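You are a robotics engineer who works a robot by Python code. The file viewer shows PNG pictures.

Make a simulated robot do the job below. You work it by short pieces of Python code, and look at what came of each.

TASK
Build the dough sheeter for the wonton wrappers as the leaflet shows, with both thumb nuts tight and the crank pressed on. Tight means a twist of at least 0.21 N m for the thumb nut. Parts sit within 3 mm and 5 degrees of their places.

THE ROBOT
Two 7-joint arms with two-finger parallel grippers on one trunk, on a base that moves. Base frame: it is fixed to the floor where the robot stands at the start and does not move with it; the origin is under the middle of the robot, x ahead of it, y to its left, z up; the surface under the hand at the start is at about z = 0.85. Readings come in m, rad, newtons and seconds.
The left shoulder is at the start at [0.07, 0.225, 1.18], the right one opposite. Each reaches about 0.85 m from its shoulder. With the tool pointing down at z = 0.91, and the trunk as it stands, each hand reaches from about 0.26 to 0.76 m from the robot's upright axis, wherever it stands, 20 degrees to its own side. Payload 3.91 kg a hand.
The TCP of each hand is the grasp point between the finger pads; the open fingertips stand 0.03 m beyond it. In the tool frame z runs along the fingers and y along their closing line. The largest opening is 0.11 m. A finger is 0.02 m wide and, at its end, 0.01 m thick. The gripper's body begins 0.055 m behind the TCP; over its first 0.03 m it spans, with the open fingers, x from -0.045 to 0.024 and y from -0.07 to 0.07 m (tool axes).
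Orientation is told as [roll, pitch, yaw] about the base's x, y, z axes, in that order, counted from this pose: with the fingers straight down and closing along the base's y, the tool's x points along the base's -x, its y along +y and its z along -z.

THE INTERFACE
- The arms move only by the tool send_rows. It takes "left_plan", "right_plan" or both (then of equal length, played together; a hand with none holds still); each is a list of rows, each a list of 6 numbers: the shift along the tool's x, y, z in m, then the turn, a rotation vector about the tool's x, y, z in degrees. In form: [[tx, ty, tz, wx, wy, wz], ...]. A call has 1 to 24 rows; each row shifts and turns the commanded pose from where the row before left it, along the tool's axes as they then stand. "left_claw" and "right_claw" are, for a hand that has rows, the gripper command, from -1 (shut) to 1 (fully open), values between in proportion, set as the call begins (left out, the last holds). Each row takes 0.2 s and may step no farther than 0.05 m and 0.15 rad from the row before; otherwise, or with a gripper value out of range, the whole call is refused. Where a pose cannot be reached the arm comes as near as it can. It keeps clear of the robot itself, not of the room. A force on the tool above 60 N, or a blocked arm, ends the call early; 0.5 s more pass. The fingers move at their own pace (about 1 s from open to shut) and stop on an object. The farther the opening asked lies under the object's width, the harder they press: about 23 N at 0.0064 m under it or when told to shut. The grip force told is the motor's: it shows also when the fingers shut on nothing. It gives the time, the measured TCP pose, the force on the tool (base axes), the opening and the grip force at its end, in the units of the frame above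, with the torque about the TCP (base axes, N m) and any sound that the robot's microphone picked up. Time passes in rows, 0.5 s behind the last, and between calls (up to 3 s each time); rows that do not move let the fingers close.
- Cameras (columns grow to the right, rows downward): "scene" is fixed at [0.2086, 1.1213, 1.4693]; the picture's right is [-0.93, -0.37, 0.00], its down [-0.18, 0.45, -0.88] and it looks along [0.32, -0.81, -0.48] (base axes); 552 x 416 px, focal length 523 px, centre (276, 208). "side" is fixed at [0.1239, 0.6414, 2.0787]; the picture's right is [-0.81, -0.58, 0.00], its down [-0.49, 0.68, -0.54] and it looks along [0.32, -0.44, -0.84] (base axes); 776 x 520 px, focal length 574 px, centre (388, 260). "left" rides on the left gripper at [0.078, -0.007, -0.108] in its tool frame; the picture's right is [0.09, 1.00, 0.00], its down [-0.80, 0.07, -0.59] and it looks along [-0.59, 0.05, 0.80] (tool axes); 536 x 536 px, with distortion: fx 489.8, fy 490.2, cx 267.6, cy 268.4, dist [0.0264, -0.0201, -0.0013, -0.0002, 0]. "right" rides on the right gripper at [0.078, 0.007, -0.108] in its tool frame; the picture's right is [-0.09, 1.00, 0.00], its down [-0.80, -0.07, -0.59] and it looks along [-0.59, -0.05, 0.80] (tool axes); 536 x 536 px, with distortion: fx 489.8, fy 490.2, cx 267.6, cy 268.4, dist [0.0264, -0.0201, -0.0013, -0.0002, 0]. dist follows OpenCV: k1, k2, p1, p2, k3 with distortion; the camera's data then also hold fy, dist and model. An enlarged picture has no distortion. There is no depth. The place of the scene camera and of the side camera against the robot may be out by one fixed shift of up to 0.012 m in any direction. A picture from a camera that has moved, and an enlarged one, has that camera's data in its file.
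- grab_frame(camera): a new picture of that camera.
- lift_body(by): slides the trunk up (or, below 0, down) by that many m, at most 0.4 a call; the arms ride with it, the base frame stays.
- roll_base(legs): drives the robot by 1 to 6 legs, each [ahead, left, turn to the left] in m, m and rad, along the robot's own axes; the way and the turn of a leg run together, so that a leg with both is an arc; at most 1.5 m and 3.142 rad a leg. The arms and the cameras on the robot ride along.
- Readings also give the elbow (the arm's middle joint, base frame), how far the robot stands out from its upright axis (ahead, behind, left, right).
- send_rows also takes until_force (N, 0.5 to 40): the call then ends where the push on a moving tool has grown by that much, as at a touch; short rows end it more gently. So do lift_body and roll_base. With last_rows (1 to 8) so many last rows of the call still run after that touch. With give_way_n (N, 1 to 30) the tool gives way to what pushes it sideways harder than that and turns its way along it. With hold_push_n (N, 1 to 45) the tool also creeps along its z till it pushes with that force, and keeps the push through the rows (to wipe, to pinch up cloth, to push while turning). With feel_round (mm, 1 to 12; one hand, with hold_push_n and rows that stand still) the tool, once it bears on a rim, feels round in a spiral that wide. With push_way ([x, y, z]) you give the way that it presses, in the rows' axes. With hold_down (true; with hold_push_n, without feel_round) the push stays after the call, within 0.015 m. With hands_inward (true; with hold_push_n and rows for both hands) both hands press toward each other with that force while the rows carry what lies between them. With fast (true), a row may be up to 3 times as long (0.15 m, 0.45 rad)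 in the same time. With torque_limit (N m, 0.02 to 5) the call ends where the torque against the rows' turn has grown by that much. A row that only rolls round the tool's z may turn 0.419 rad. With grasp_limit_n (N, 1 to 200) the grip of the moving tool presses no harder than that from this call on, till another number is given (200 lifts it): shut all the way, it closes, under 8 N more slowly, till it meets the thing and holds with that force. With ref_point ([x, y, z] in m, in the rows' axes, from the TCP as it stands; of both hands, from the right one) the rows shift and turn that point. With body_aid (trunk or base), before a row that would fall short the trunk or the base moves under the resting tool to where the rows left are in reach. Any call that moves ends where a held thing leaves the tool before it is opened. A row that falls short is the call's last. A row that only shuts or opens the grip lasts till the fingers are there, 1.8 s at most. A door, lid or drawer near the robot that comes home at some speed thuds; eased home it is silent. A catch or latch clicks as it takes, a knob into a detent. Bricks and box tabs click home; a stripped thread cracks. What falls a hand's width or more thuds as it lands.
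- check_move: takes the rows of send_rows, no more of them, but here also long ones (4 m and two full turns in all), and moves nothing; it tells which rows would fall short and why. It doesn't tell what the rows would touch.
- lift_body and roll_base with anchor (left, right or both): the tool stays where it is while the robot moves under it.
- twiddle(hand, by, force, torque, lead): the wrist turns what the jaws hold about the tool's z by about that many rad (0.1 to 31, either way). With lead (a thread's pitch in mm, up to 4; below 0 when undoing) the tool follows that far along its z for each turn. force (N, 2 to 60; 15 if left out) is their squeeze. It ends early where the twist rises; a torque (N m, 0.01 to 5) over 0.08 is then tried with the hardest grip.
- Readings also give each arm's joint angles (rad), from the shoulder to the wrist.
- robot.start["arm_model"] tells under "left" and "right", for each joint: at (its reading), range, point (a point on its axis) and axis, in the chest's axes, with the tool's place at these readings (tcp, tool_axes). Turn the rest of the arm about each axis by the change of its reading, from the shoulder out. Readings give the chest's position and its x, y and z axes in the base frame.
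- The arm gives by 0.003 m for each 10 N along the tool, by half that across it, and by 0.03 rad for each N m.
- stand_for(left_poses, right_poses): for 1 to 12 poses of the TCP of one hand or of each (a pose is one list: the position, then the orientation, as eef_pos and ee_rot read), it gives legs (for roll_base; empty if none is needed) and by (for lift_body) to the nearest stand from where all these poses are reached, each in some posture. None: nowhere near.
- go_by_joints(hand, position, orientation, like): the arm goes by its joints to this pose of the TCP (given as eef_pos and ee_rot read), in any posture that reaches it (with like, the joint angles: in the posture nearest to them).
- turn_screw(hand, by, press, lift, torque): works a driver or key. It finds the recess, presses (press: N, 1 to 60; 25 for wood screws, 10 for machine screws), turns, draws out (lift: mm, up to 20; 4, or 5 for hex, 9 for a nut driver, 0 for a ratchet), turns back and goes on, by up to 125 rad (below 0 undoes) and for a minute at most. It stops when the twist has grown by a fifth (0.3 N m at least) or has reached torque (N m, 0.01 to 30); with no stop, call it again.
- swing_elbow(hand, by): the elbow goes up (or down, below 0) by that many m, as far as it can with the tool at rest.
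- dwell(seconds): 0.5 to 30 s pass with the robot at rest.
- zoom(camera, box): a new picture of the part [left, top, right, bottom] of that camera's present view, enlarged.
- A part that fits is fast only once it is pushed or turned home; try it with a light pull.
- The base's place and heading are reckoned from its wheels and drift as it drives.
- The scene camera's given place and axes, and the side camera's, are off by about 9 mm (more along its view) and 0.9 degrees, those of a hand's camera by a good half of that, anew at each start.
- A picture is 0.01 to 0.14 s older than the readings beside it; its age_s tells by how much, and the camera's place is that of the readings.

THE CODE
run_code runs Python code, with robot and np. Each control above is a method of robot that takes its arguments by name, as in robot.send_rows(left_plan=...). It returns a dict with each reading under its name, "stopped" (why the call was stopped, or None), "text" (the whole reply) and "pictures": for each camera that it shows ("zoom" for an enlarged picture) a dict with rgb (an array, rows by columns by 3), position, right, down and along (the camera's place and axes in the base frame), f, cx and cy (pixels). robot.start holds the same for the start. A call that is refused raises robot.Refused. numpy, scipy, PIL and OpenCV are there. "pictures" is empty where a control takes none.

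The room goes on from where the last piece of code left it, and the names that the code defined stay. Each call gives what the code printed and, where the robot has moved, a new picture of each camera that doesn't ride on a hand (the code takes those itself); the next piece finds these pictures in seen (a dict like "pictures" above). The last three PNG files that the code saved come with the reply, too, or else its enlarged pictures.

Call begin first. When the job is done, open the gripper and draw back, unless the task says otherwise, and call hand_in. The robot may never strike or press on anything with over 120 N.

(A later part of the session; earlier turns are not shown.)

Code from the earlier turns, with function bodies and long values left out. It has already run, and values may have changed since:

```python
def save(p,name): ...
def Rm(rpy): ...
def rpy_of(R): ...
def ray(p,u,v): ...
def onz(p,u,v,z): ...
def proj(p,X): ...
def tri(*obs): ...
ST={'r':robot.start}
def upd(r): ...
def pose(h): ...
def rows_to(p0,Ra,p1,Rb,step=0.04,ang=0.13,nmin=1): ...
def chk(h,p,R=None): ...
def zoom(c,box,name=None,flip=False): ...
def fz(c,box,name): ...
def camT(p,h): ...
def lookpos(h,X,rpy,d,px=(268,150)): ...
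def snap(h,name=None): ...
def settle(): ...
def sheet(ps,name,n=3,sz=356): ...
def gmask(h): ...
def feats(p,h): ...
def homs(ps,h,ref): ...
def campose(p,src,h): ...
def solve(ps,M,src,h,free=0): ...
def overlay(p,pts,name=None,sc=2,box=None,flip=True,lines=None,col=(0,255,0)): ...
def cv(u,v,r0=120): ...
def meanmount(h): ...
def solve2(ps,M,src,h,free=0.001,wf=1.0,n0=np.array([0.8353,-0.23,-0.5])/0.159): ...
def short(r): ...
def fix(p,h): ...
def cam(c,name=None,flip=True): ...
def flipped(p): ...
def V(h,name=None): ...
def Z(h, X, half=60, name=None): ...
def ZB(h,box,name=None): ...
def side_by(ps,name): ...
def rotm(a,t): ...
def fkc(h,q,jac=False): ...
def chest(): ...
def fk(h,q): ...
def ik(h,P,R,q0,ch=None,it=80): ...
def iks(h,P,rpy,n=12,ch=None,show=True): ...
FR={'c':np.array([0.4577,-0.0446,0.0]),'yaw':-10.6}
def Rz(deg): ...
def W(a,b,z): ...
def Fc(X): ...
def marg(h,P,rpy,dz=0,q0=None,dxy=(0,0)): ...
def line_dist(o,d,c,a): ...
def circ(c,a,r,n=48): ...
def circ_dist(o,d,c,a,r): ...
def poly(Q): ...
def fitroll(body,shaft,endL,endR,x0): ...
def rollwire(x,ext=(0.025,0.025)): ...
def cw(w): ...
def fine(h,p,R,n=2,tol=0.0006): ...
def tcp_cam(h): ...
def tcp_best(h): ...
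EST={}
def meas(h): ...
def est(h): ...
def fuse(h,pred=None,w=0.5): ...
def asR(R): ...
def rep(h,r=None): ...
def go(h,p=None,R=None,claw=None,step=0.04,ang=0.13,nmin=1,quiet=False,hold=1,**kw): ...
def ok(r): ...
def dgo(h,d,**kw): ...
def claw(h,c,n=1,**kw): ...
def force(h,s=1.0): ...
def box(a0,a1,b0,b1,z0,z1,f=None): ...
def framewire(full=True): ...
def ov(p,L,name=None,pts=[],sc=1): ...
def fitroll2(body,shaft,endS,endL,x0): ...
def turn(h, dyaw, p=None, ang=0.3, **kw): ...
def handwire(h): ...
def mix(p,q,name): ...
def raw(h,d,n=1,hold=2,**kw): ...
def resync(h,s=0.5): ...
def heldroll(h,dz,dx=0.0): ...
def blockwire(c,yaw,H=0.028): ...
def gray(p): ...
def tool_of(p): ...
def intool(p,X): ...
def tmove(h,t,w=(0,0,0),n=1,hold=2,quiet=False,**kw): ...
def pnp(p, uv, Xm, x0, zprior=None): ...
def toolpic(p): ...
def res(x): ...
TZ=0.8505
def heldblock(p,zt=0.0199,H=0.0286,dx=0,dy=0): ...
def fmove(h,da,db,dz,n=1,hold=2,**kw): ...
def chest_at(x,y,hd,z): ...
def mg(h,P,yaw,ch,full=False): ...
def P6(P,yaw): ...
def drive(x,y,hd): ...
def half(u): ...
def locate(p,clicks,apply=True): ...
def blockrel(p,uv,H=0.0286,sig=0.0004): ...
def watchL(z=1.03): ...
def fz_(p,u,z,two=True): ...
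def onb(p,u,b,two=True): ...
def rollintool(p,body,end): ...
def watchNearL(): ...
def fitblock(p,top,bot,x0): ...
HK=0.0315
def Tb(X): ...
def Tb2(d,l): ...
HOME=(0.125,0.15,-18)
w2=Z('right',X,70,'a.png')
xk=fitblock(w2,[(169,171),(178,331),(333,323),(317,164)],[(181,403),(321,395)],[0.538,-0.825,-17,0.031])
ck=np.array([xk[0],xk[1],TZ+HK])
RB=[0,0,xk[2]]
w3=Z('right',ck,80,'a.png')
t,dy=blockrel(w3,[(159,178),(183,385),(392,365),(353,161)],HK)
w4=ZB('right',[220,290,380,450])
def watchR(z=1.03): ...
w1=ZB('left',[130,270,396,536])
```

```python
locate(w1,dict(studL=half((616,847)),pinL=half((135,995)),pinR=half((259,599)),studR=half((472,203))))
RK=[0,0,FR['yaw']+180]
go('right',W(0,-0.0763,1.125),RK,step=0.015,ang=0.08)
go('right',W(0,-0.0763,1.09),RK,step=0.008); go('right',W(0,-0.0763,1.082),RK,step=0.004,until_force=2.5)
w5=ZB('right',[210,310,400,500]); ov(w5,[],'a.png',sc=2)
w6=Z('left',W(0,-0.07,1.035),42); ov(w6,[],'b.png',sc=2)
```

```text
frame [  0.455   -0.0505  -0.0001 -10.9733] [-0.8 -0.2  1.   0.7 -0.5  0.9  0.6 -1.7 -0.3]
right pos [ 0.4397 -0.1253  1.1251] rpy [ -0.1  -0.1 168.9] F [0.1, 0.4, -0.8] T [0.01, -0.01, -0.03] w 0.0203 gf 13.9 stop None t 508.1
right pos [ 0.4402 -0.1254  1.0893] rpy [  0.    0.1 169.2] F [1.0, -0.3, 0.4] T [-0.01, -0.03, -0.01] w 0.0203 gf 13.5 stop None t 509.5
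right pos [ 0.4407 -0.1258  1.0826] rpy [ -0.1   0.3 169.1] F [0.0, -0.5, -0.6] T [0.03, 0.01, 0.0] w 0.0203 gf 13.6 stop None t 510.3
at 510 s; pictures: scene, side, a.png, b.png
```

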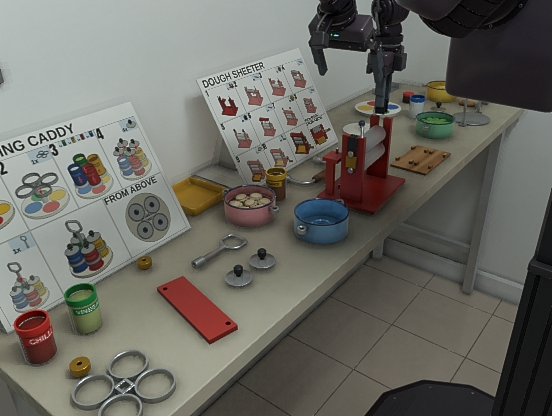

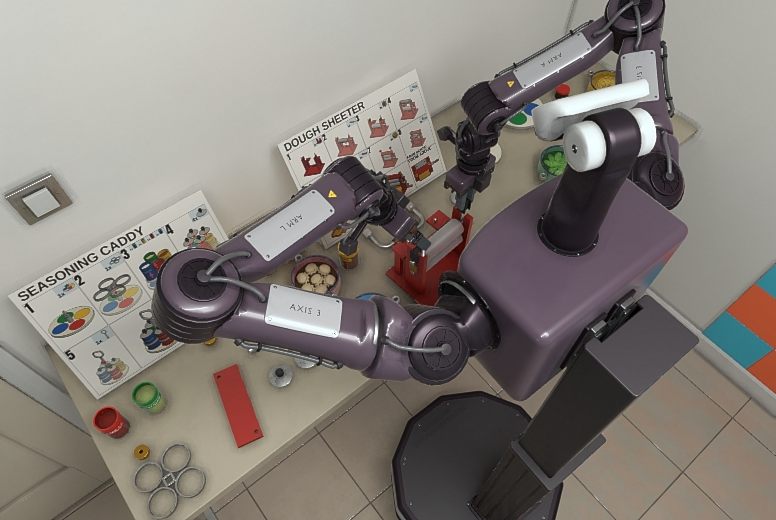

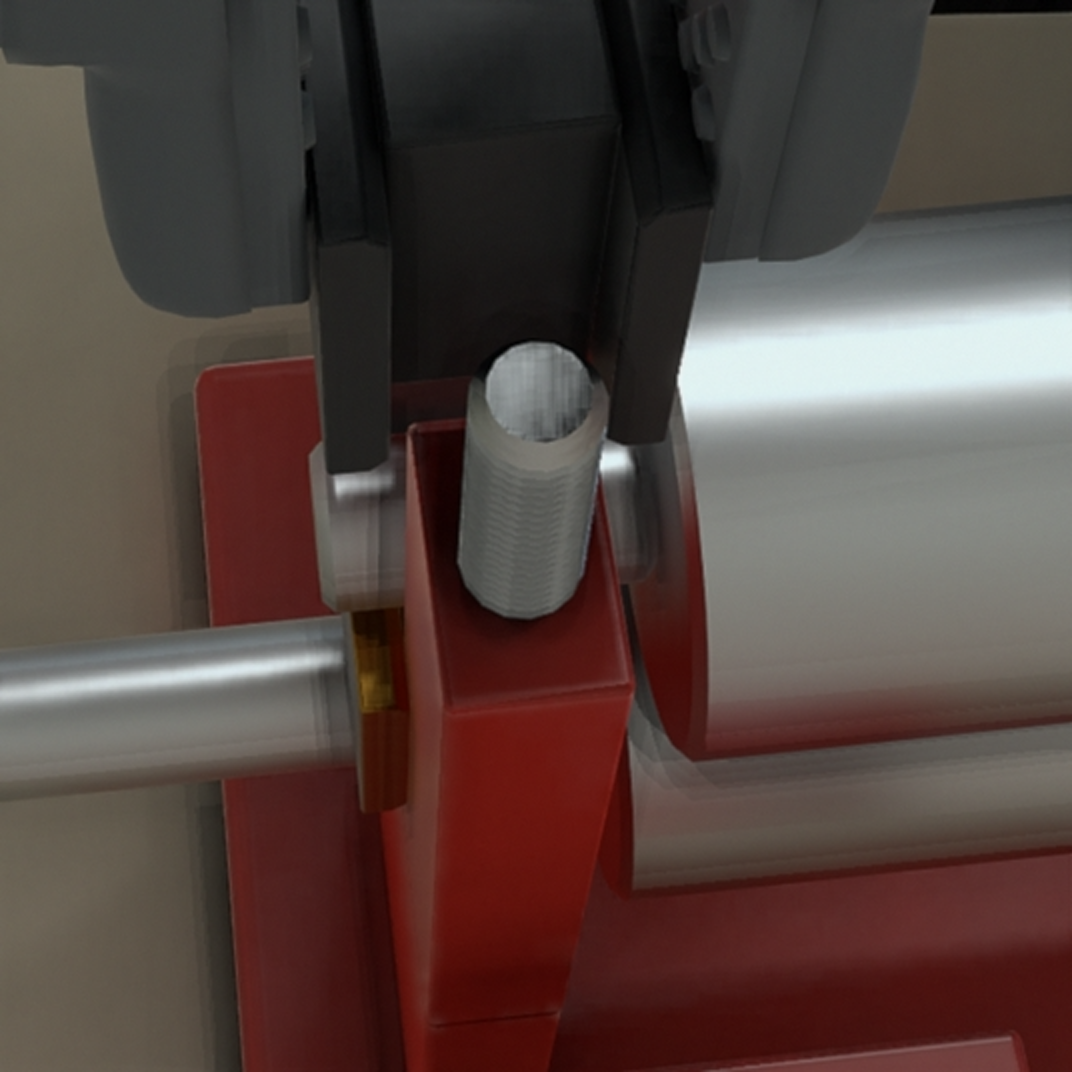

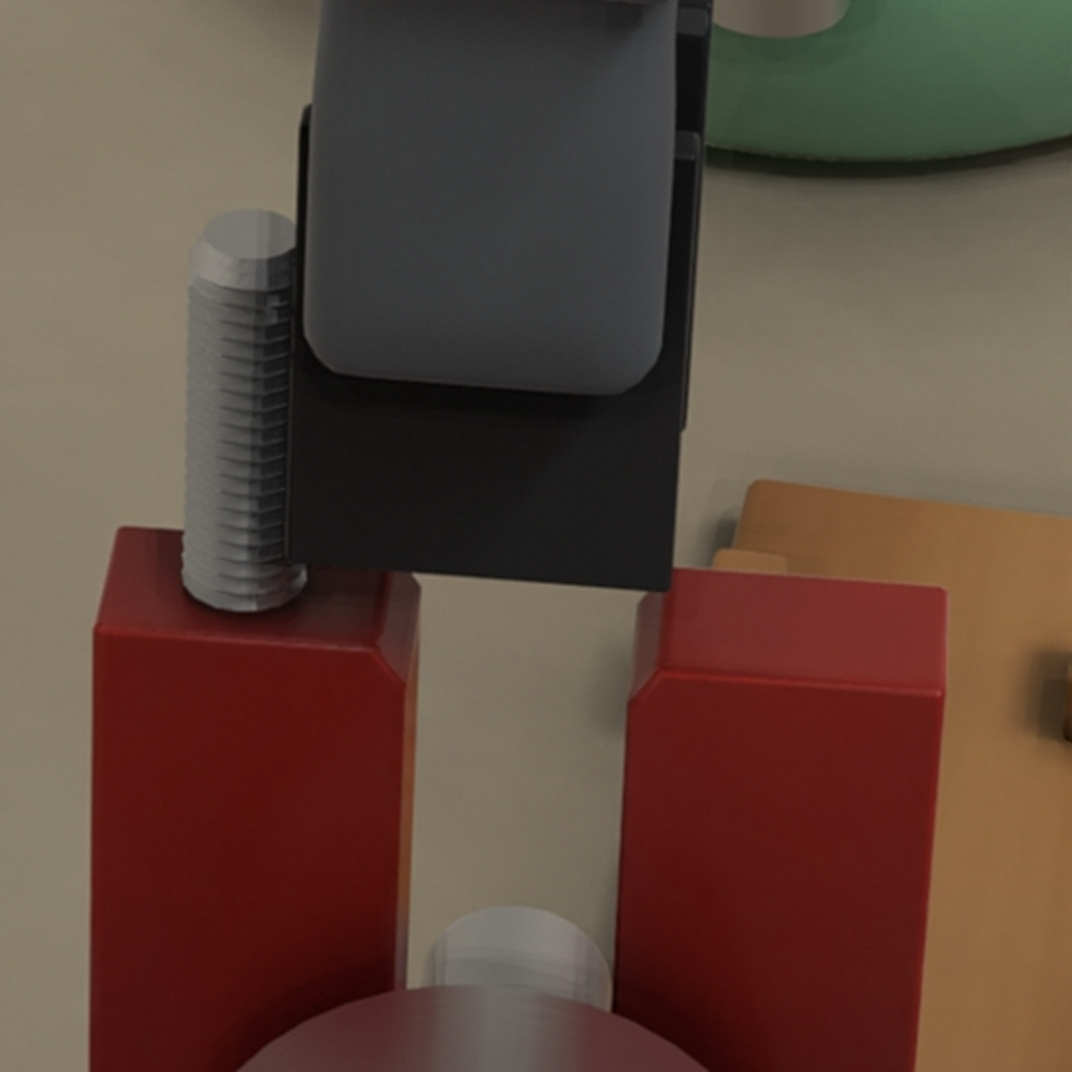

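```python
zb=tool_of(w5)[0][2]-0.0496
blk=np.mean([fz_(w5,u,zb) for u in [(327,473),(665,442)]],0); post=np.mean([fz_(w5,u,1.0255) for u in [(444,712),(633,688),(406,428),(590,412)]],0)
db=post[1]-blk[1]
blk=np.mean([onb(w6,u,-0.0658) for u in [(284,563),(670,592)]],0); post=np.mean([onb(w6,u,-0.070) for u in [(94,630),(945,695)]],0)
da=post[0]-blk[0]; print(da,db)
fmove('right',da,db,-0.002)
r=fmove('right',0,0,-0.014,n=10,until_force=3)
if ok(r): r=fmove('right',0,0,-0.029,n=20,until_force=4)
force('right')
w5=V('right','a.png'); w6=Z('left',W(0,-0.07,1.02),45,'b.png')
```

```text
-0.002570439317778596 0.001280675110097232
right pos [ 0.4385 -0.1241  1.0813] rpy [ -0.1   0.2 169.2] F [-0.07, -0.16, 0.24] T [0.02, -0.01, -0.05] w 0.0203 gf 13.7 stop None t 511.0
right pos [ 0.4388 -0.1243  1.0674] rpy [ -0.    0.3 169.1] F [0.97, -0.09, 0.1] T [-0.04, -0.05, 0.06] w 0.0203 gf 13.6 stop None t 513.6
right pos [ 0.4398 -0.1243  1.0434] rpy [ -0.    0.2 169.2] F [2.2, 0.2, -1.1] T [0.0, -0.04, 0.0] w 0.0203 gf 13.8 stop stopped in row 19 (right hand): the force on the tool changed by as much as was asked; the commanded pose now lies on the row's line, as far along as the tool got t 518.0
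   !! stopped in row 19 (right hand): the force on the tool changed by as much as was asked; the commanded pose now lies on the row's line, as far along as the tool got
right mean F [1.62, -0.35, -0.32] T [0.0, -0.04, 0.02] w 0.0203
at 519 s; pictures: scene, side, a.png, b.png
```

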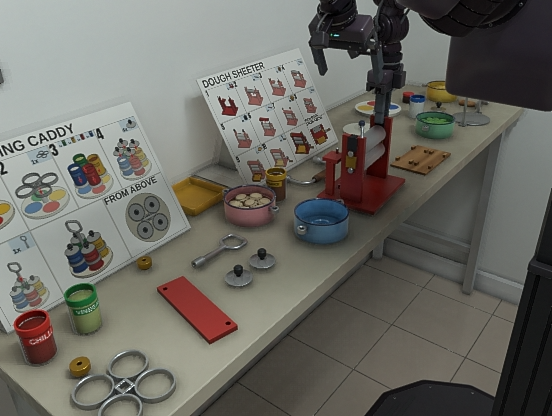

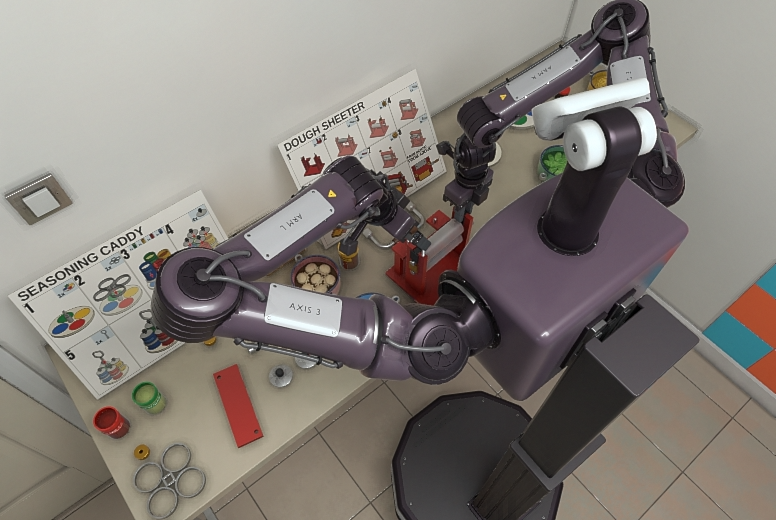

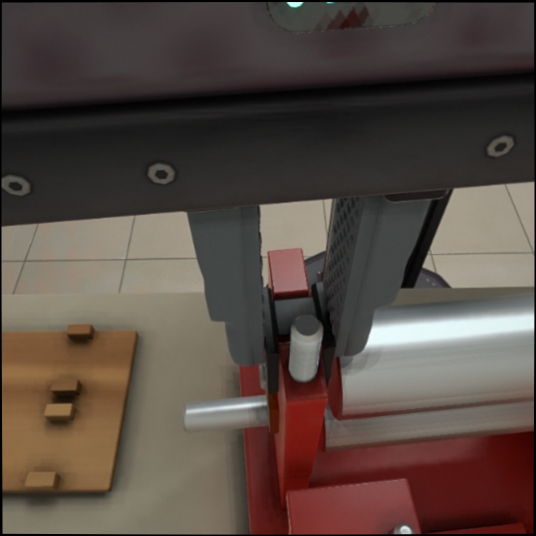

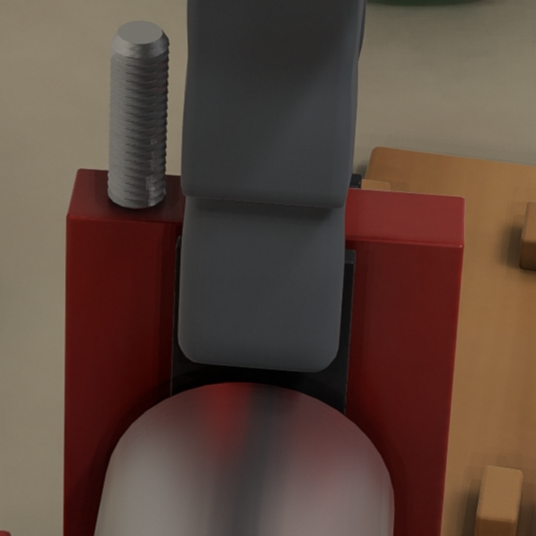

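```python
claw('right',cw(0.030),2,grasp_limit_n=200)
r=fmove('right',0,0,0.05,n=8,until_force=5)
go('left',[0.55,0.28,1.20],[0,0,-70],step=0.025)
go('right',W(0.03,-0.066-0.0143,1.12),[0,-5,FR['yaw']+180],step=0.02,claw=1)
e1=Z('right',W(0,-0.068,0.985),65); print(Fc(e1['position']))
go('right',W(0.03,0.066-0.0143,1.12),[0,-5,FR['yaw']+180],step=0.02)
e2=Z('right',W(0,0.068,0.985),65); print(Fc(e2['position']))
side_by([e1,e2],'a.png')
```

```text
right pos [ 0.4392 -0.1243  1.0434] rpy [ -0.1   0.2 169.2] F [0.94, -0.15, 0.24] T [0.0, -0.02, -0.03] w 0.0305 gf 0.0 stop None t 520.0
right pos [ 0.437  -0.1238  1.0923] rpy [ -0.1   0.3 169.2] F [0.01, -0.48, -0.37] T [-0.01, -0.03, -0.01] w 0.0305 gf 0.1 stop None t 522.5
left pos [0.5502 0.2806 1.1998] rpy [  0.    0.2 -70. ] F [0.1, 0.5, 0.1] T [-0.02, -0.02, -0.03] w 0.1101 gf 0.1 stop None t 525.0
right pos [ 0.4701 -0.1356  1.1201] rpy [ -0.   -5.2 168.8] F [-0.6, -1.4, 0.6] T [0.0, -0.01, -0.02] w 0.1098 gf 0.0 stop None t 527.1
[ 0.1195 -0.0964  1.2265]
right pos [ 0.4941 -0.0064  1.12  ] rpy [  0.1  -5.1 168.8] F [-0.9, -0.3, 0.6] T [0.01, 0.04, -0.01] w 0.1098 gf 0.0 stop None t 529.2
[0.1171 0.0358 1.2265]
at 529 s; pictures: scene, side, a.png
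```

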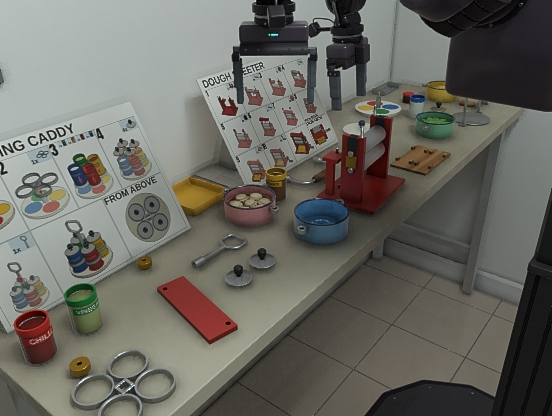

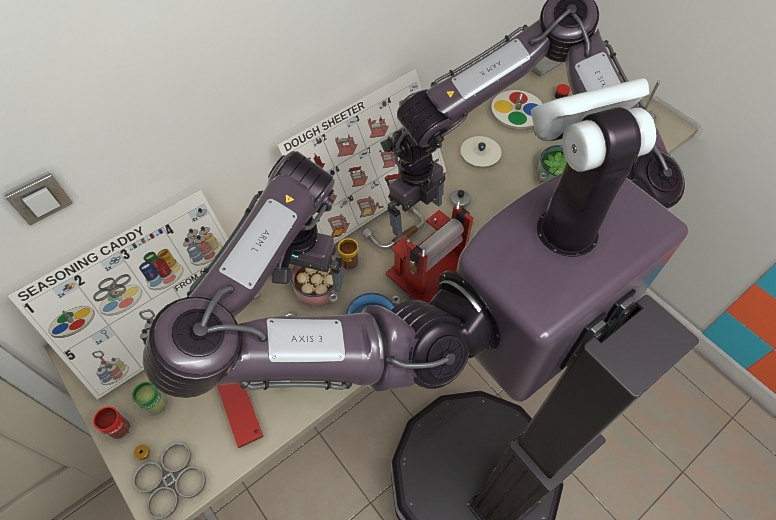

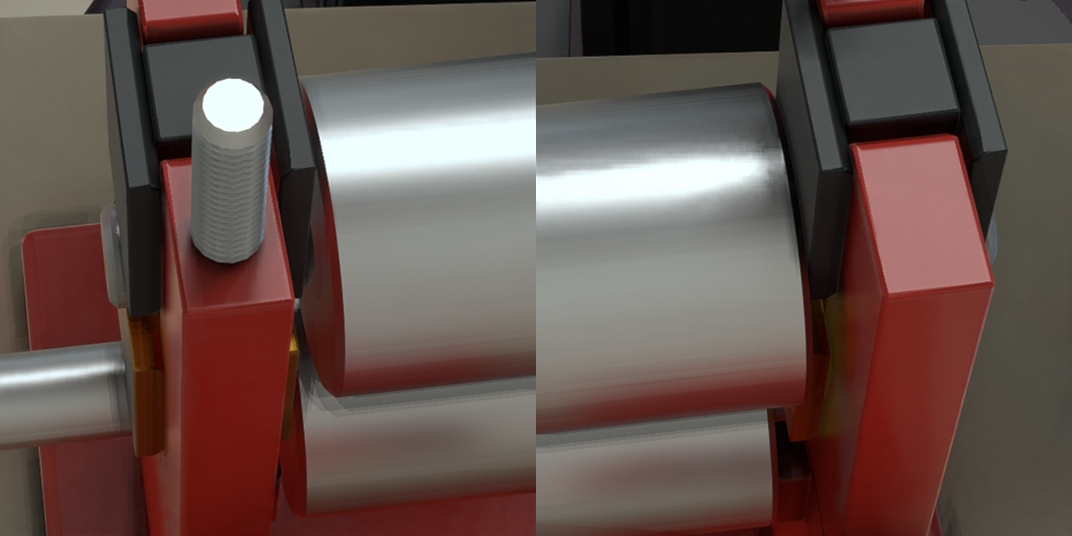

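```python
def oncyl(p,u,zc,r=0.0197,ac=0):
    o,d=ray(p,*u); o=Fc(o); d=Rz(FR['yaw']).T@d
    A_=d[0]**2+d[2]**2; B_=2*((o[0]-ac)*d[0]+(o[2]-zc)*d[2]); C_=(o[0]-ac)**2+(o[2]-zc)**2-r*r
    t=(-B_-np.sqrt(max(B_*B_-4*A_*C_,0)))/(2*A_); return o+t*d
pR=np.mean([fz_(e1,u,1.0255,False) for u in [(184,313),(294,299)]],0); pL=np.mean([fz_(e2,u,1.0255,False) for u in [(350,297),(458,284)]],0); print(pR,pL)
uR=oncyl(e1,(339,250),0.987); uL=oncyl(e2,(262,230),0.987); lR=oncyl(e1,(305,460),0.9457); lL=oncyl(e2,(235,470),0.9457)
print('upper offset',((uR[1]-pR[1])+(uL[1]-pL[1]))/2,'lower',((lR[1]-pR[1])+(lL[1]-pL[1]))/2,uR,uL,lR,lL)
watchL()
PLc=np.array([0.625,0.495,0.859]); rl=[0,10,-30]
P=lookpos('left',PLc,rl,0.36,(268,150)); print(P,marg('left',P,rl)); go('left',P,rl,step=0.03)
p1=V('left'); ov(p1,[],'a.png',sc=2)
```

```text
[ 0.0243 -0.0761  1.0255] [0.0243 0.0768 1.0255]
upper offset 0.0019796656498656667 lower -0.0008208121887100656 [ 0.0088 -0.0612  1.0046] [0.0058 0.0659 1.0058] [ 0.0152 -0.0638  0.9582] [0.0155 0.0629 0.9578]
[-0.0088 -0.1389  1.199 ] 0.14
right pos [ 0.4212 -0.1855  1.1988] rpy [ -0.2 -28.2  79.4] F [0.0, 0.7, -0.4] T [-0.02, 0.0, -0.03] w 0.1098 gf 0.0 stop None t 533.2
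[0.6033 0.501  1.0899] -0.085
left pos [0.5724 0.3707 1.1534] rpy [ -0.9   3.8 -53.6] F [-0.2, 0.8, 0.4] T [0.01, 0.03, 0.01] w 0.1101 gf 0.1 stop None t 534.6
   !! left hand out of reach, approached as far as the arm can: row 4 (row 4: joint 3, 5 at its end (1 is at the shoulder); short by 0.009 m and 0.017 rad)
at 535 s; pictures: scene, side, a.png
```

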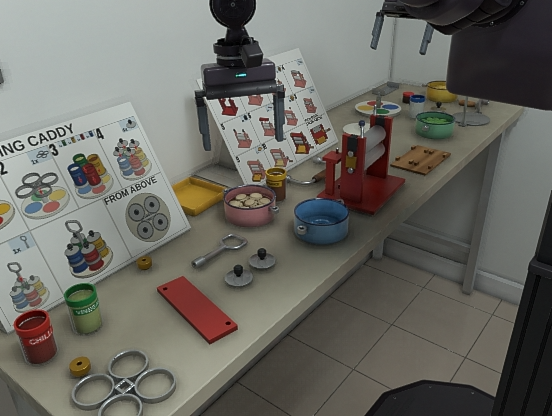

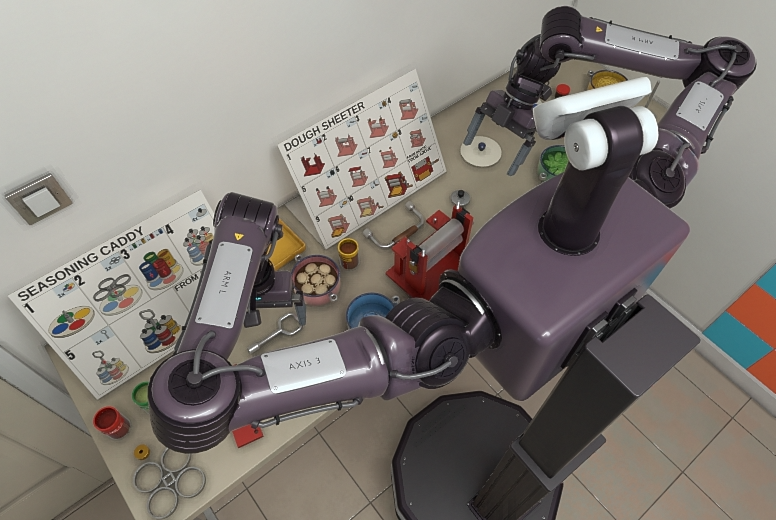

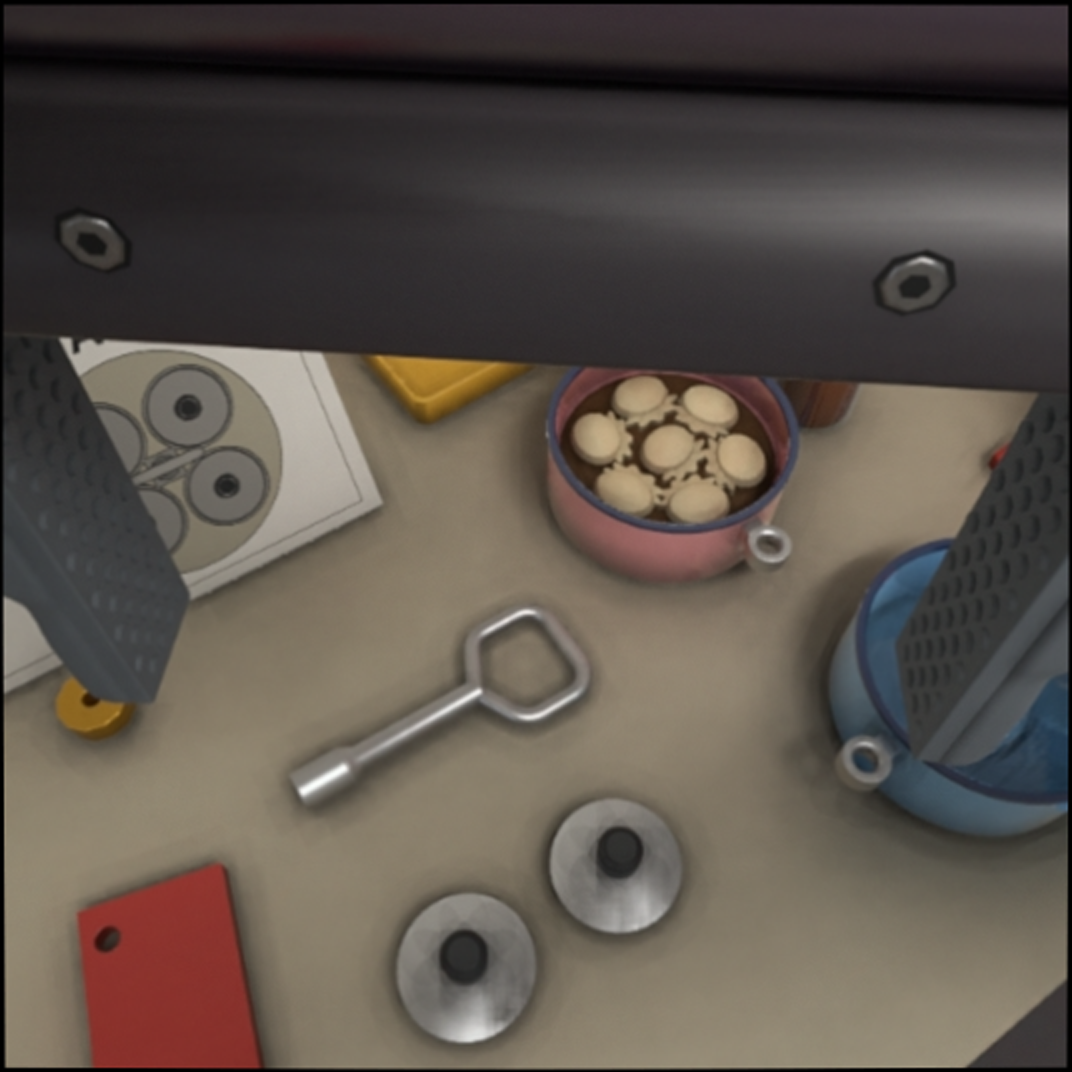

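```python
RF=[0,0,FR['yaw']+90]
go('right',W(0,0,1.09),RF,step=0.02,claw=cw(0.05))
r=go('right',W(0,0,1.003),RF,step=0.008,until_force=3)
claw('right',-1,1,grasp_limit_n=200); force('right',0.5)
c1=V('right')
def shaftpic(): return zoom('scene',[335,140,367,176])
s_1=shaftpic()
fmove('right',0,-0.0022,0.0,n=3); force('right',0.5)
claw('right',cw(0.052),2)
r=fmove('right',0,0,0.09,n=9,until_force=4)
go('right',W(0.03,-0.066+0.0143,1.12),[0,-5,FR['yaw']+180],step=0.02,claw=1)
e1=Z('right',W(0,-0.068,0.985),65); print(Fc(e1['position']))
go('right',W(0.03,0.066+0.0143,1.12),[0,-5,FR['yaw']+180],step=0.02)
e2=Z('right',W(0,0.068,0.985),65); print(Fc(e2['position']))
side_by([e1,e2],'a.png')
```

```text
right pos [ 0.4553 -0.0503  1.0891] rpy [ 0.1  0.2 79. ] F [0.5, 0.7, 0.6] T [0.02, 0.03, -0.01] w 0.0507 gf 0.0 stop None t 537.1
right pos [ 0.4554 -0.0506  1.004 ] rpy [-0.1  0.  79.1] F [0.6, -0.3, 0.0] T [-0.01, 0.01, 0.02] w 0.0507 gf 0.1 stop None t 540.8
right pos [ 0.4547 -0.05    1.004 ] rpy [-0.1  0.  79.1] F [-1.34, 0.64, 0.15] T [-0.03, 0.04, 0.0] w 0.0397 gf 23.2 stop None t 542.1
right mean F [-1.59, 2.11, -0.16] T [-0.05, 0.03, -0.01] w 0.0397
right pos [ 0.4548 -0.0519  1.0039] rpy [-0.1  0.  79.1] F [-1.87, 2.55, 0.04] T [0.05, 0.03, -0.03] w 0.0397 gf 22.8 stop None t 543.8
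right mean F [-2.16, 2.23, -0.3] T [-0.02, 0.04, -0.06] w 0.0397
right pos [ 0.4551 -0.052   1.0043] rpy [-0.1  0.1 79.1] F [-0.89, 1.19, -0.35] T [0.0, -0.01, 0.01] w 0.0517 gf 0.0 stop None t 545.3
right pos [ 0.4553 -0.0526  1.0943] rpy [-0.   0.  79.2] F [0.19, 0.26, 0.25] T [-0.01, -0.02, 0.01] w 0.0517 gf 0.0 stop None t 549.5
right pos [ 0.4744 -0.1068  1.1201] rpy [ -0.1  -4.8 168.8] F [-0.5, 0.9, 0.0] T [-0.01, 0.02, -0.05] w 0.1099 gf 0.1 stop None t 552.7
[ 0.1159 -0.0664  1.2269]
right pos [0.4978 0.0244 1.1215] rpy [  0.   -5.  169.2] F [-0.2, 0.6, 0.6] T [-0.04, 0.0, -0.02] w 0.1099 gf 0.1 stop None t 554.8
[0.1148 0.0678 1.2281]
at 555 s; pictures: scene, side, a.png
```

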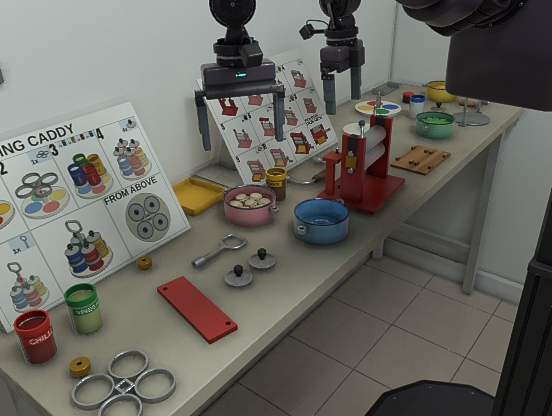

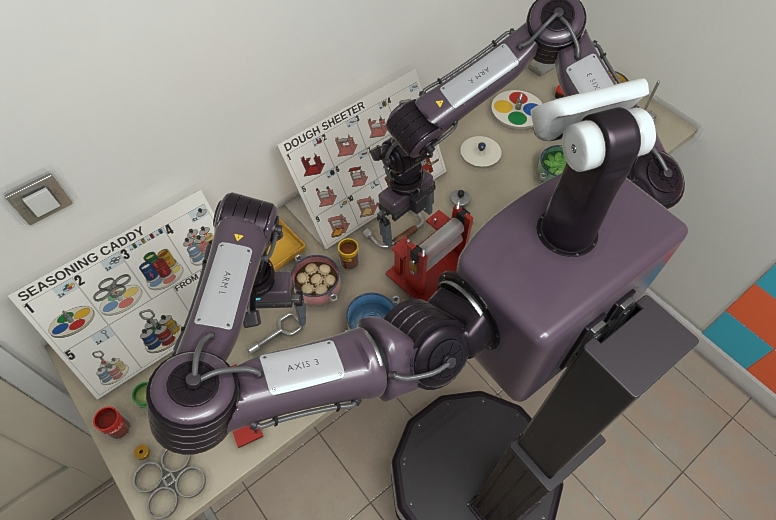

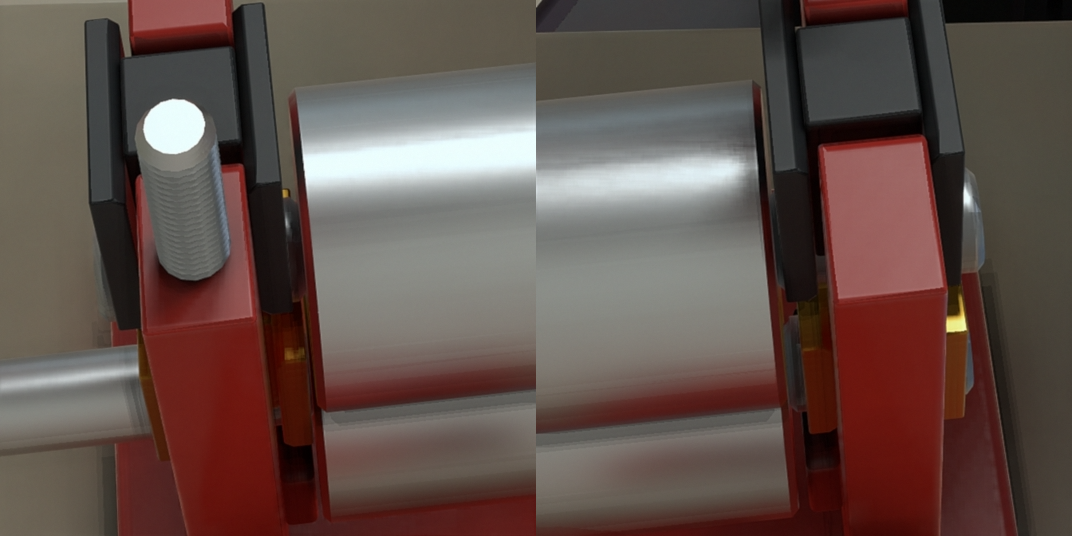

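```python
go('right',W(0.03,-0.12,1.19),[0,0,120],step=0.03)
watchL()
rl=[0,-3,-15]
P=lookpos('left',PLc+[0.0,0,0],rl,0.36,(268,175)); print(P,marg('left',P,rl),marg('left',[0.60,0.47,1.08],[0,0,-28]),marg('left',[0.62,0.495,0.885],[0,0,-28]),marg('left',[0.62,0.495,1.0],[0,0,-28]))
rl=[0,-5,-100]
P=lookpos('left',PLc,rl,0.36,(268,175)); print(P,marg('left',P,rl))
print(ST['r']['left_joint angles'],ST['r']['trunk travel left (down, up)'])
for dz in (0.04,0.06):
    rl=[0,5,-25]; P=lookpos('left',PLc,rl,0.38,(268,160)); print(dz,P,marg('left',P,rl,dz),marg('left',W(0,0,1.06),[0,0,-101],dz))
```

```text
right pos [ 0.4633 -0.1749  1.1869] rpy [  0.2  -0.2 120.1] F [0.1, 0.4, 0.3] T [-0.01, -0.03, 0.0] w 0.1099 gf 0.1 stop None t 557.0
[-0.0088 -0.1389  1.199 ] 0.14
right pos [ 0.419  -0.1864  1.2011] rpy [ -0.  -28.1  79.1] F [0.4, 0.2, 0.1] T [0.02, 0.01, 0.01] w 0.1099 gf 0.1 stop None t 559.4
[0.5375 0.5111 1.071 ] 0.3 -0.01 0.55 0.24
[0.6347 0.5908 1.0678] 0.03
[2.587, 1.225, -2.562, 2.168, -1.466, 0.264, 1.73] [-0.867, 0.073]
0.04 [0.5723 0.5119 1.1038] -0.009 0.27
0.06 [0.5723 0.5119 1.1038] 0.04 0.27
at 559 s; pictures: scene, side
```

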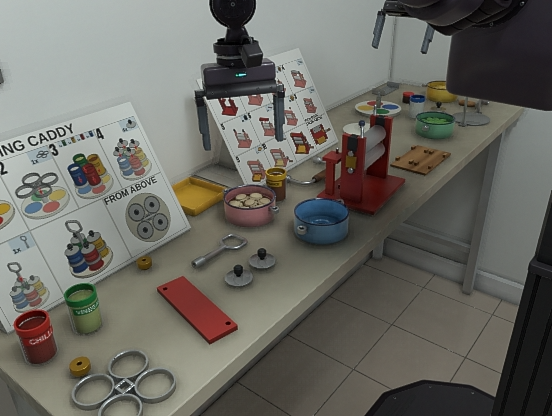

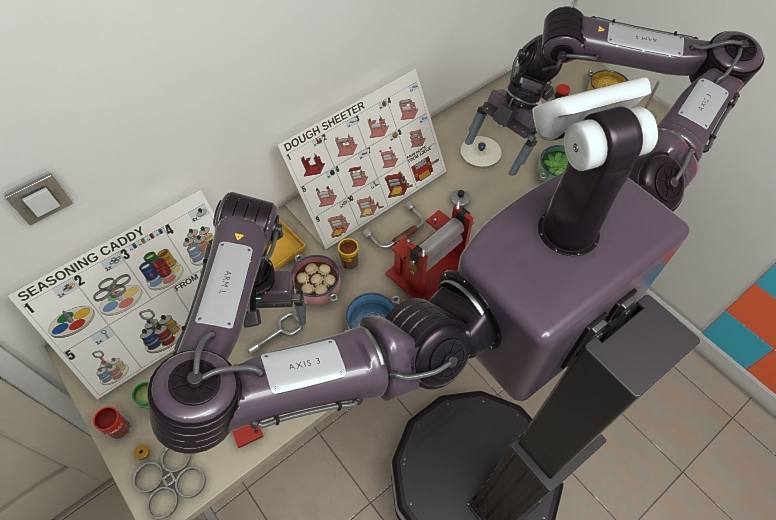

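```python
r=upd(robot.lift_body(by=0.06)); EST.clear(); print(r['chest position'])
go('left',[0.60,0.42,1.10],[0,0,-35],step=0.03)
rl=[0,-3,-25]; P=lookpos('left',PLc,rl,0.36,(268,160)); print(P,marg('left',P,rl)); go('left',P,rl,step=0.02)
p1=V('left'); ov(p1,[],'a.png',sc=2)
```

```text
[0.1278, 0.1499, 1.4311]
left pos [0.5992 0.4194 1.103 ] rpy [ -0.2  -0.  -34.8] F [-0.2, 0.8, -0.4] T [-0.01, -0.03, -0.01] w 0.1101 gf 0.1 stop None t 562.9
[0.5504 0.5229 1.076 ] 0.35
left pos [0.5507 0.5241 1.0733] rpy [  0.4  -2.9 -25.1] F [-0.7, -1.1, 0.1] T [-0.01, 0.0, -0.04] w 0.1101 gf 0.0 stop None t 564.8
at 565 s; pictures: scene, side, a.png
```

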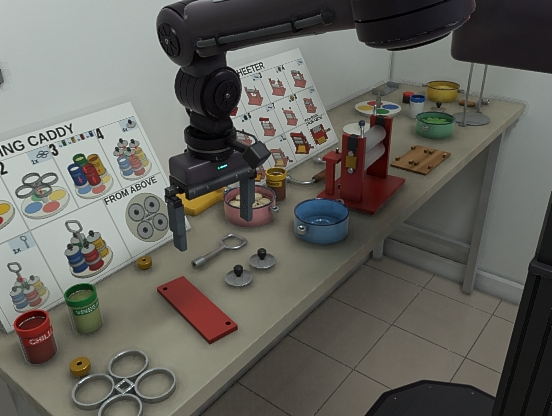

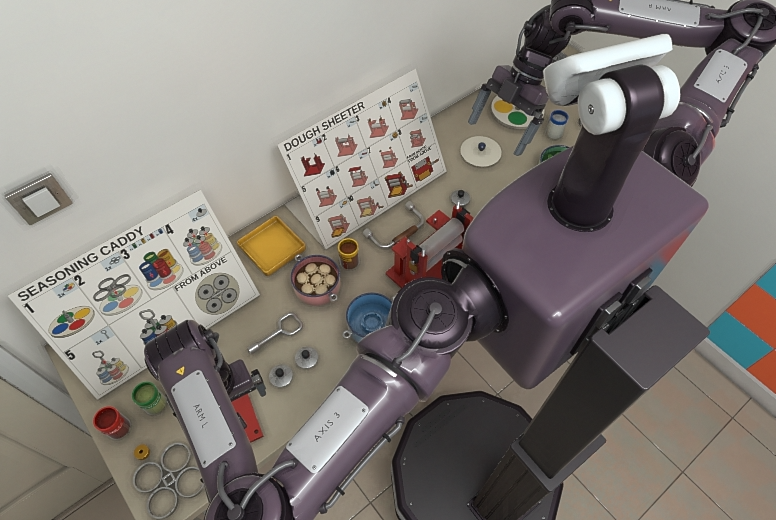

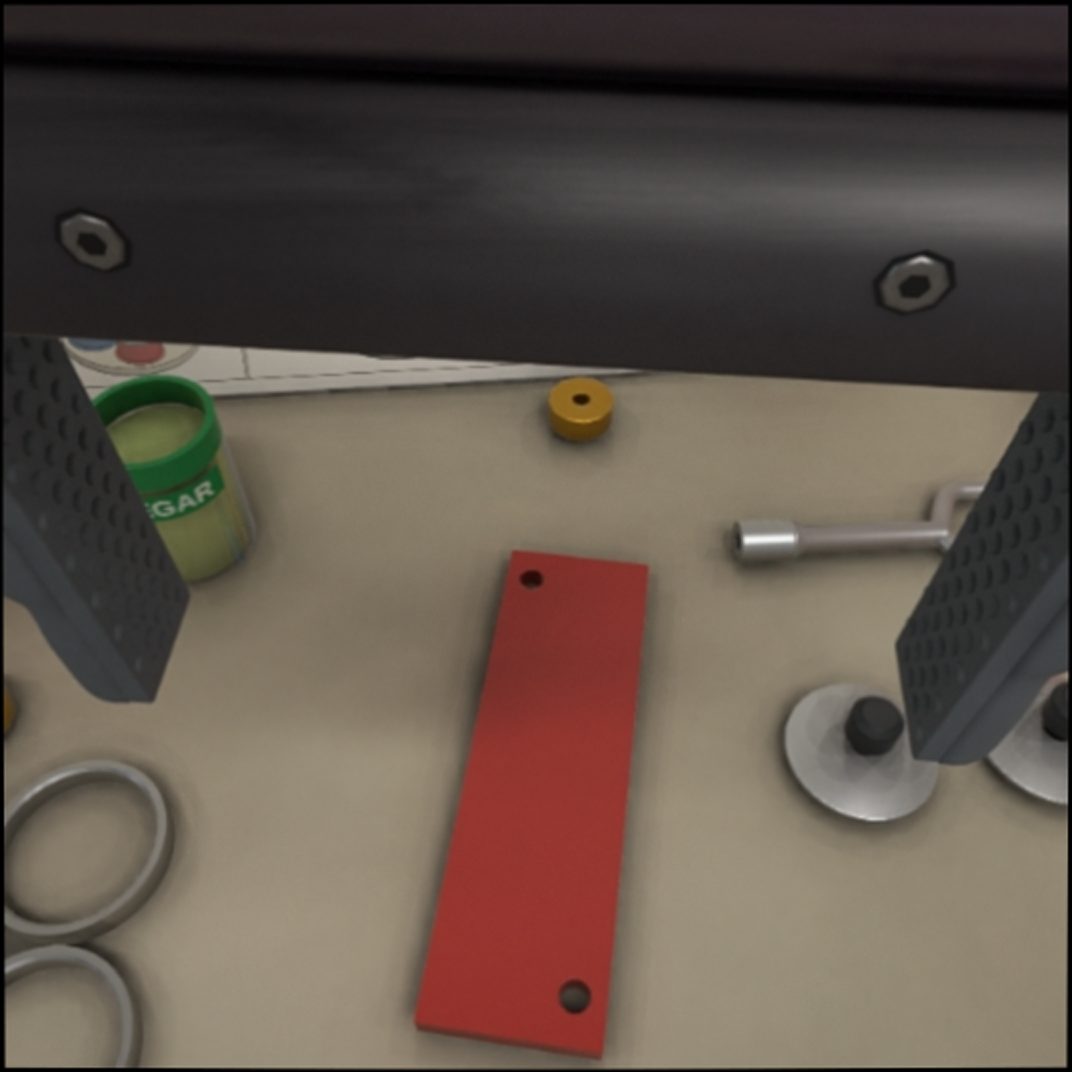

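```python
for z in (0.8565,0.8585,0.8605):
    Q=np.array([onz(p1,*half(u),z) for u in [(512,551),(649,565),(604,1049),(417,1020)]]); Hh=np.array([onz(p1,*half(u),z) for u in [(531,579),(575,997)]])
    d=(Q[0]-Q[3]+Q[1]-Q[2])/2; e=(Q[0]-Q[1]+Q[3]-Q[2])/2; yw=np.degrees(np.arctan2(d[1],d[0]))
    print(z,Q.mean(0),Hh.mean(0),np.linalg.norm(d),np.linalg.norm(e),yw,Rz(yw).T@(Hh[0]-Hh[1])/2)
z=0.8585
Q=np.array([onz(p1,*half(u),z) for u in [(512,551),(649,565),(604,1049),(417,1020)]]); cP=Q.mean(0); d=(Q[0]-Q[3]+Q[1]-Q[2])/2; yP=np.degrees(np.arctan2(d[1],d[0]))
go('left',cP+[0,0,0.10],[0,0,yP],step=0.02,claw=cw(0.068)); go('left',cP+[0,0,0.06],[0,0,yP],step=0.008)
p2=V('left'); ov(p2,poly(np.vstack([Q,Q[:1]])),'a.png',sc=2)
```

```text
0.8565 [0.6267 0.49   0.8565] [0.6265 0.4904 0.8565] 0.18099149208415932 0.056265174044067244 -28.706470899073885 [0.0772 0.0181 0.    ]
0.8585 [0.6257 0.4904 0.8585] [0.6256 0.4908 0.8585] 0.1798484157295122 0.05590982369417358 -28.70647089907385 [0.0767 0.018  0.    ]
0.8605 [0.6248 0.4908 0.8605] [0.6246 0.4912 0.8605] 0.178705339374865 0.055554473344279945 -28.706470899073885 [0.0762 0.0179 0.    ]
left pos [0.6249 0.4902 0.9591] rpy [ -0.1   0.  -28.7] F [0.1, 0.8, -1.2] T [-0.03, -0.04, 0.0] w 0.0681 gf 0.0 stop None t 567.0
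left pos [0.6258 0.4899 0.9191] rpy [ -0.1   0.  -28.6] F [0.4, 0.5, -1.3] T [0.02, 0.01, -0.01] w 0.0681 gf 0.0 stop None t 568.5
at 568 s; pictures: scene, side, a.png
```

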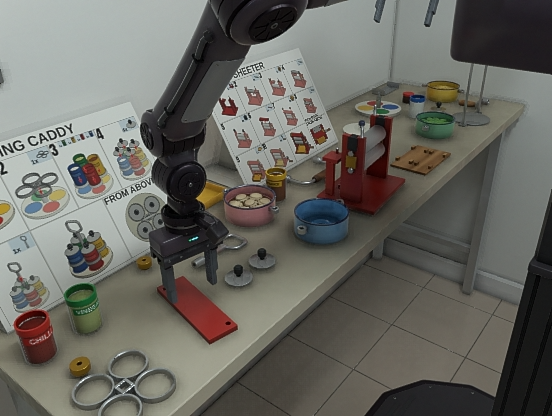

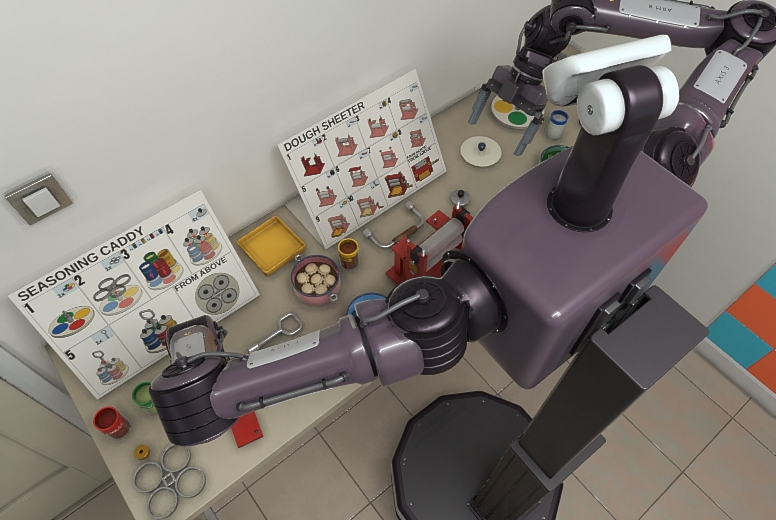

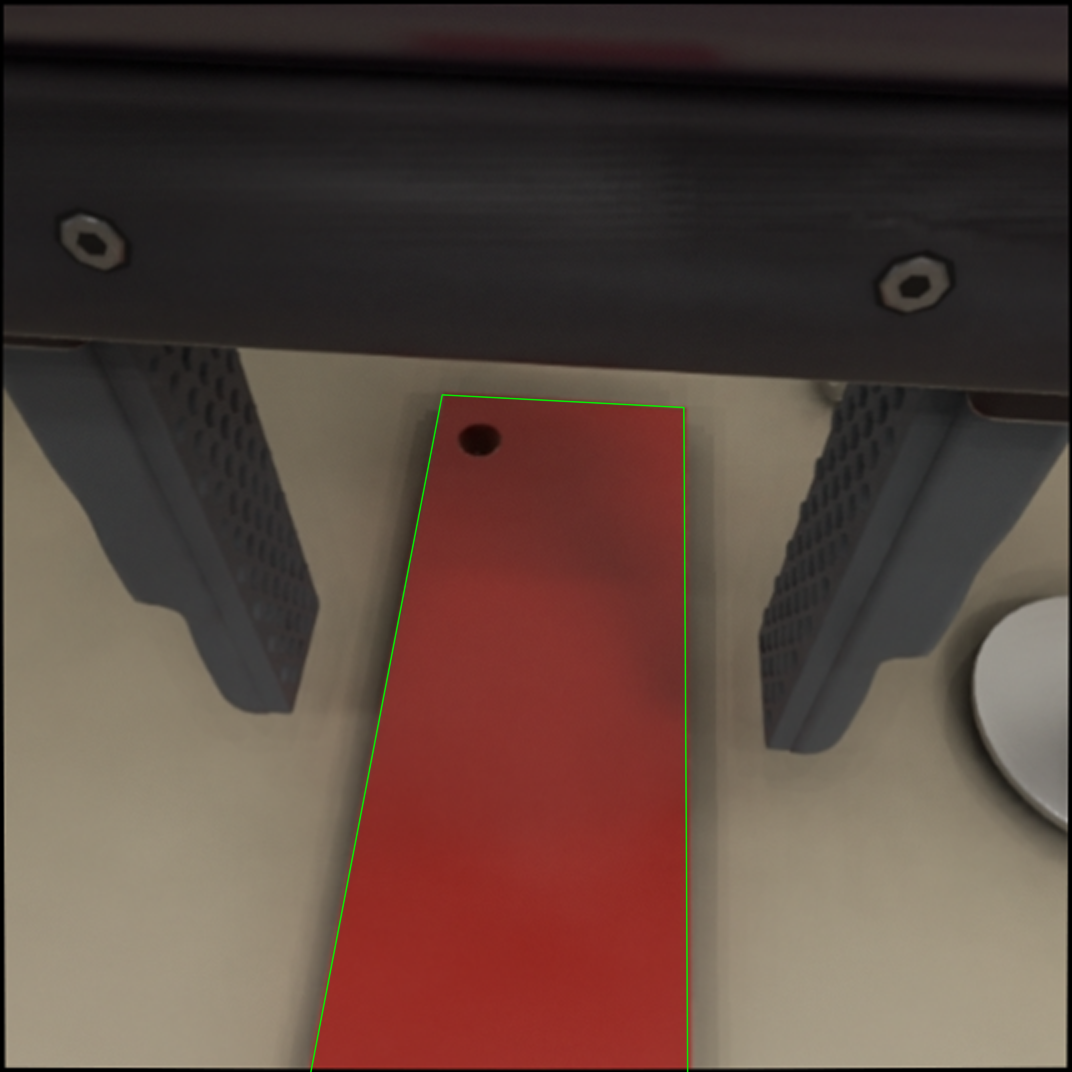

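```python
t=intool(p2,cP); print(t)
tmove('left',[t[0],t[1],0.030],n=6,until_force=3)
r=tmove('left',[0,0,0.012],n=12,until_force=2.5); print(pose('left')[0],tcp_cam('left')[0])
tmove('left',[0,0,-0.0005])
claw('left',-1,1,grasp_limit_n=200); force('left',0.5)
tmove('left',[0,0,-0.015],n=6); force('left')
p3=V('left','a.png'); Z('scene',cP+[0,0,0.03],60,'b.png')
```

```text
[0.0009 0.0005 0.0608]
left pos [0.6253 0.4903 0.8888] rpy [ -0.1   0.  -28.6] F [0.08, 0.01, 0.44] T [-0.02, -0.01, 0.01] w 0.0681 gf 0.2 stop None t 570.2
left pos [0.6261 0.4898 0.8796] rpy [ -0.1   0.1 -28.7] F [-0.9, -0.3, -0.4] T [0.0, 0.01, -0.01] w 0.0681 gf 0.0 stop stopped in row 12 (left hand): the force on the tool changed by as much as was asked; the commanded pose now lies on the row's line, as far along as the tool got t 573.1
   !! stopped in row 12 (left hand): the force on the tool changed by as much as was asked; the commanded pose now lies on the row's line, as far along as the tool got
[0.6257 0.4895 0.8803] [0.6263 0.49   0.8792]
left pos [0.6259 0.4899 0.8799] rpy [ -0.1   0.1 -28.6] F [0.41, -0.17, -0.31] T [-0.03, 0.0, 0.02] w 0.0681 gf 0.0 stop None t 573.8
left pos [0.6256 0.4902 0.8801] rpy [ -0.2   0.2 -28.7] F [-0.27, 0.06, -0.1] T [-0.02, -0.17, 0.01] w 0.0554 gf 23.5 stop None t 575.2
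left mean F [-0.69, 0.26, 0.42] T [0.0, -0.18, 0.01] w 0.0554
left pos [0.6257 0.4905 0.8953] rpy [ -0.3   0.2 -28.7] F [0.24, 0.26, -2.13] T [0.02, -0.05, -0.02] w 0.0554 gf 23.0 stop None t 577.4
left mean F [0.05, 0.0, -2.47] T [0.04, -0.01, -0.05] w 0.0554
at 578 s; pictures: scene, side, a.png, b.png
```

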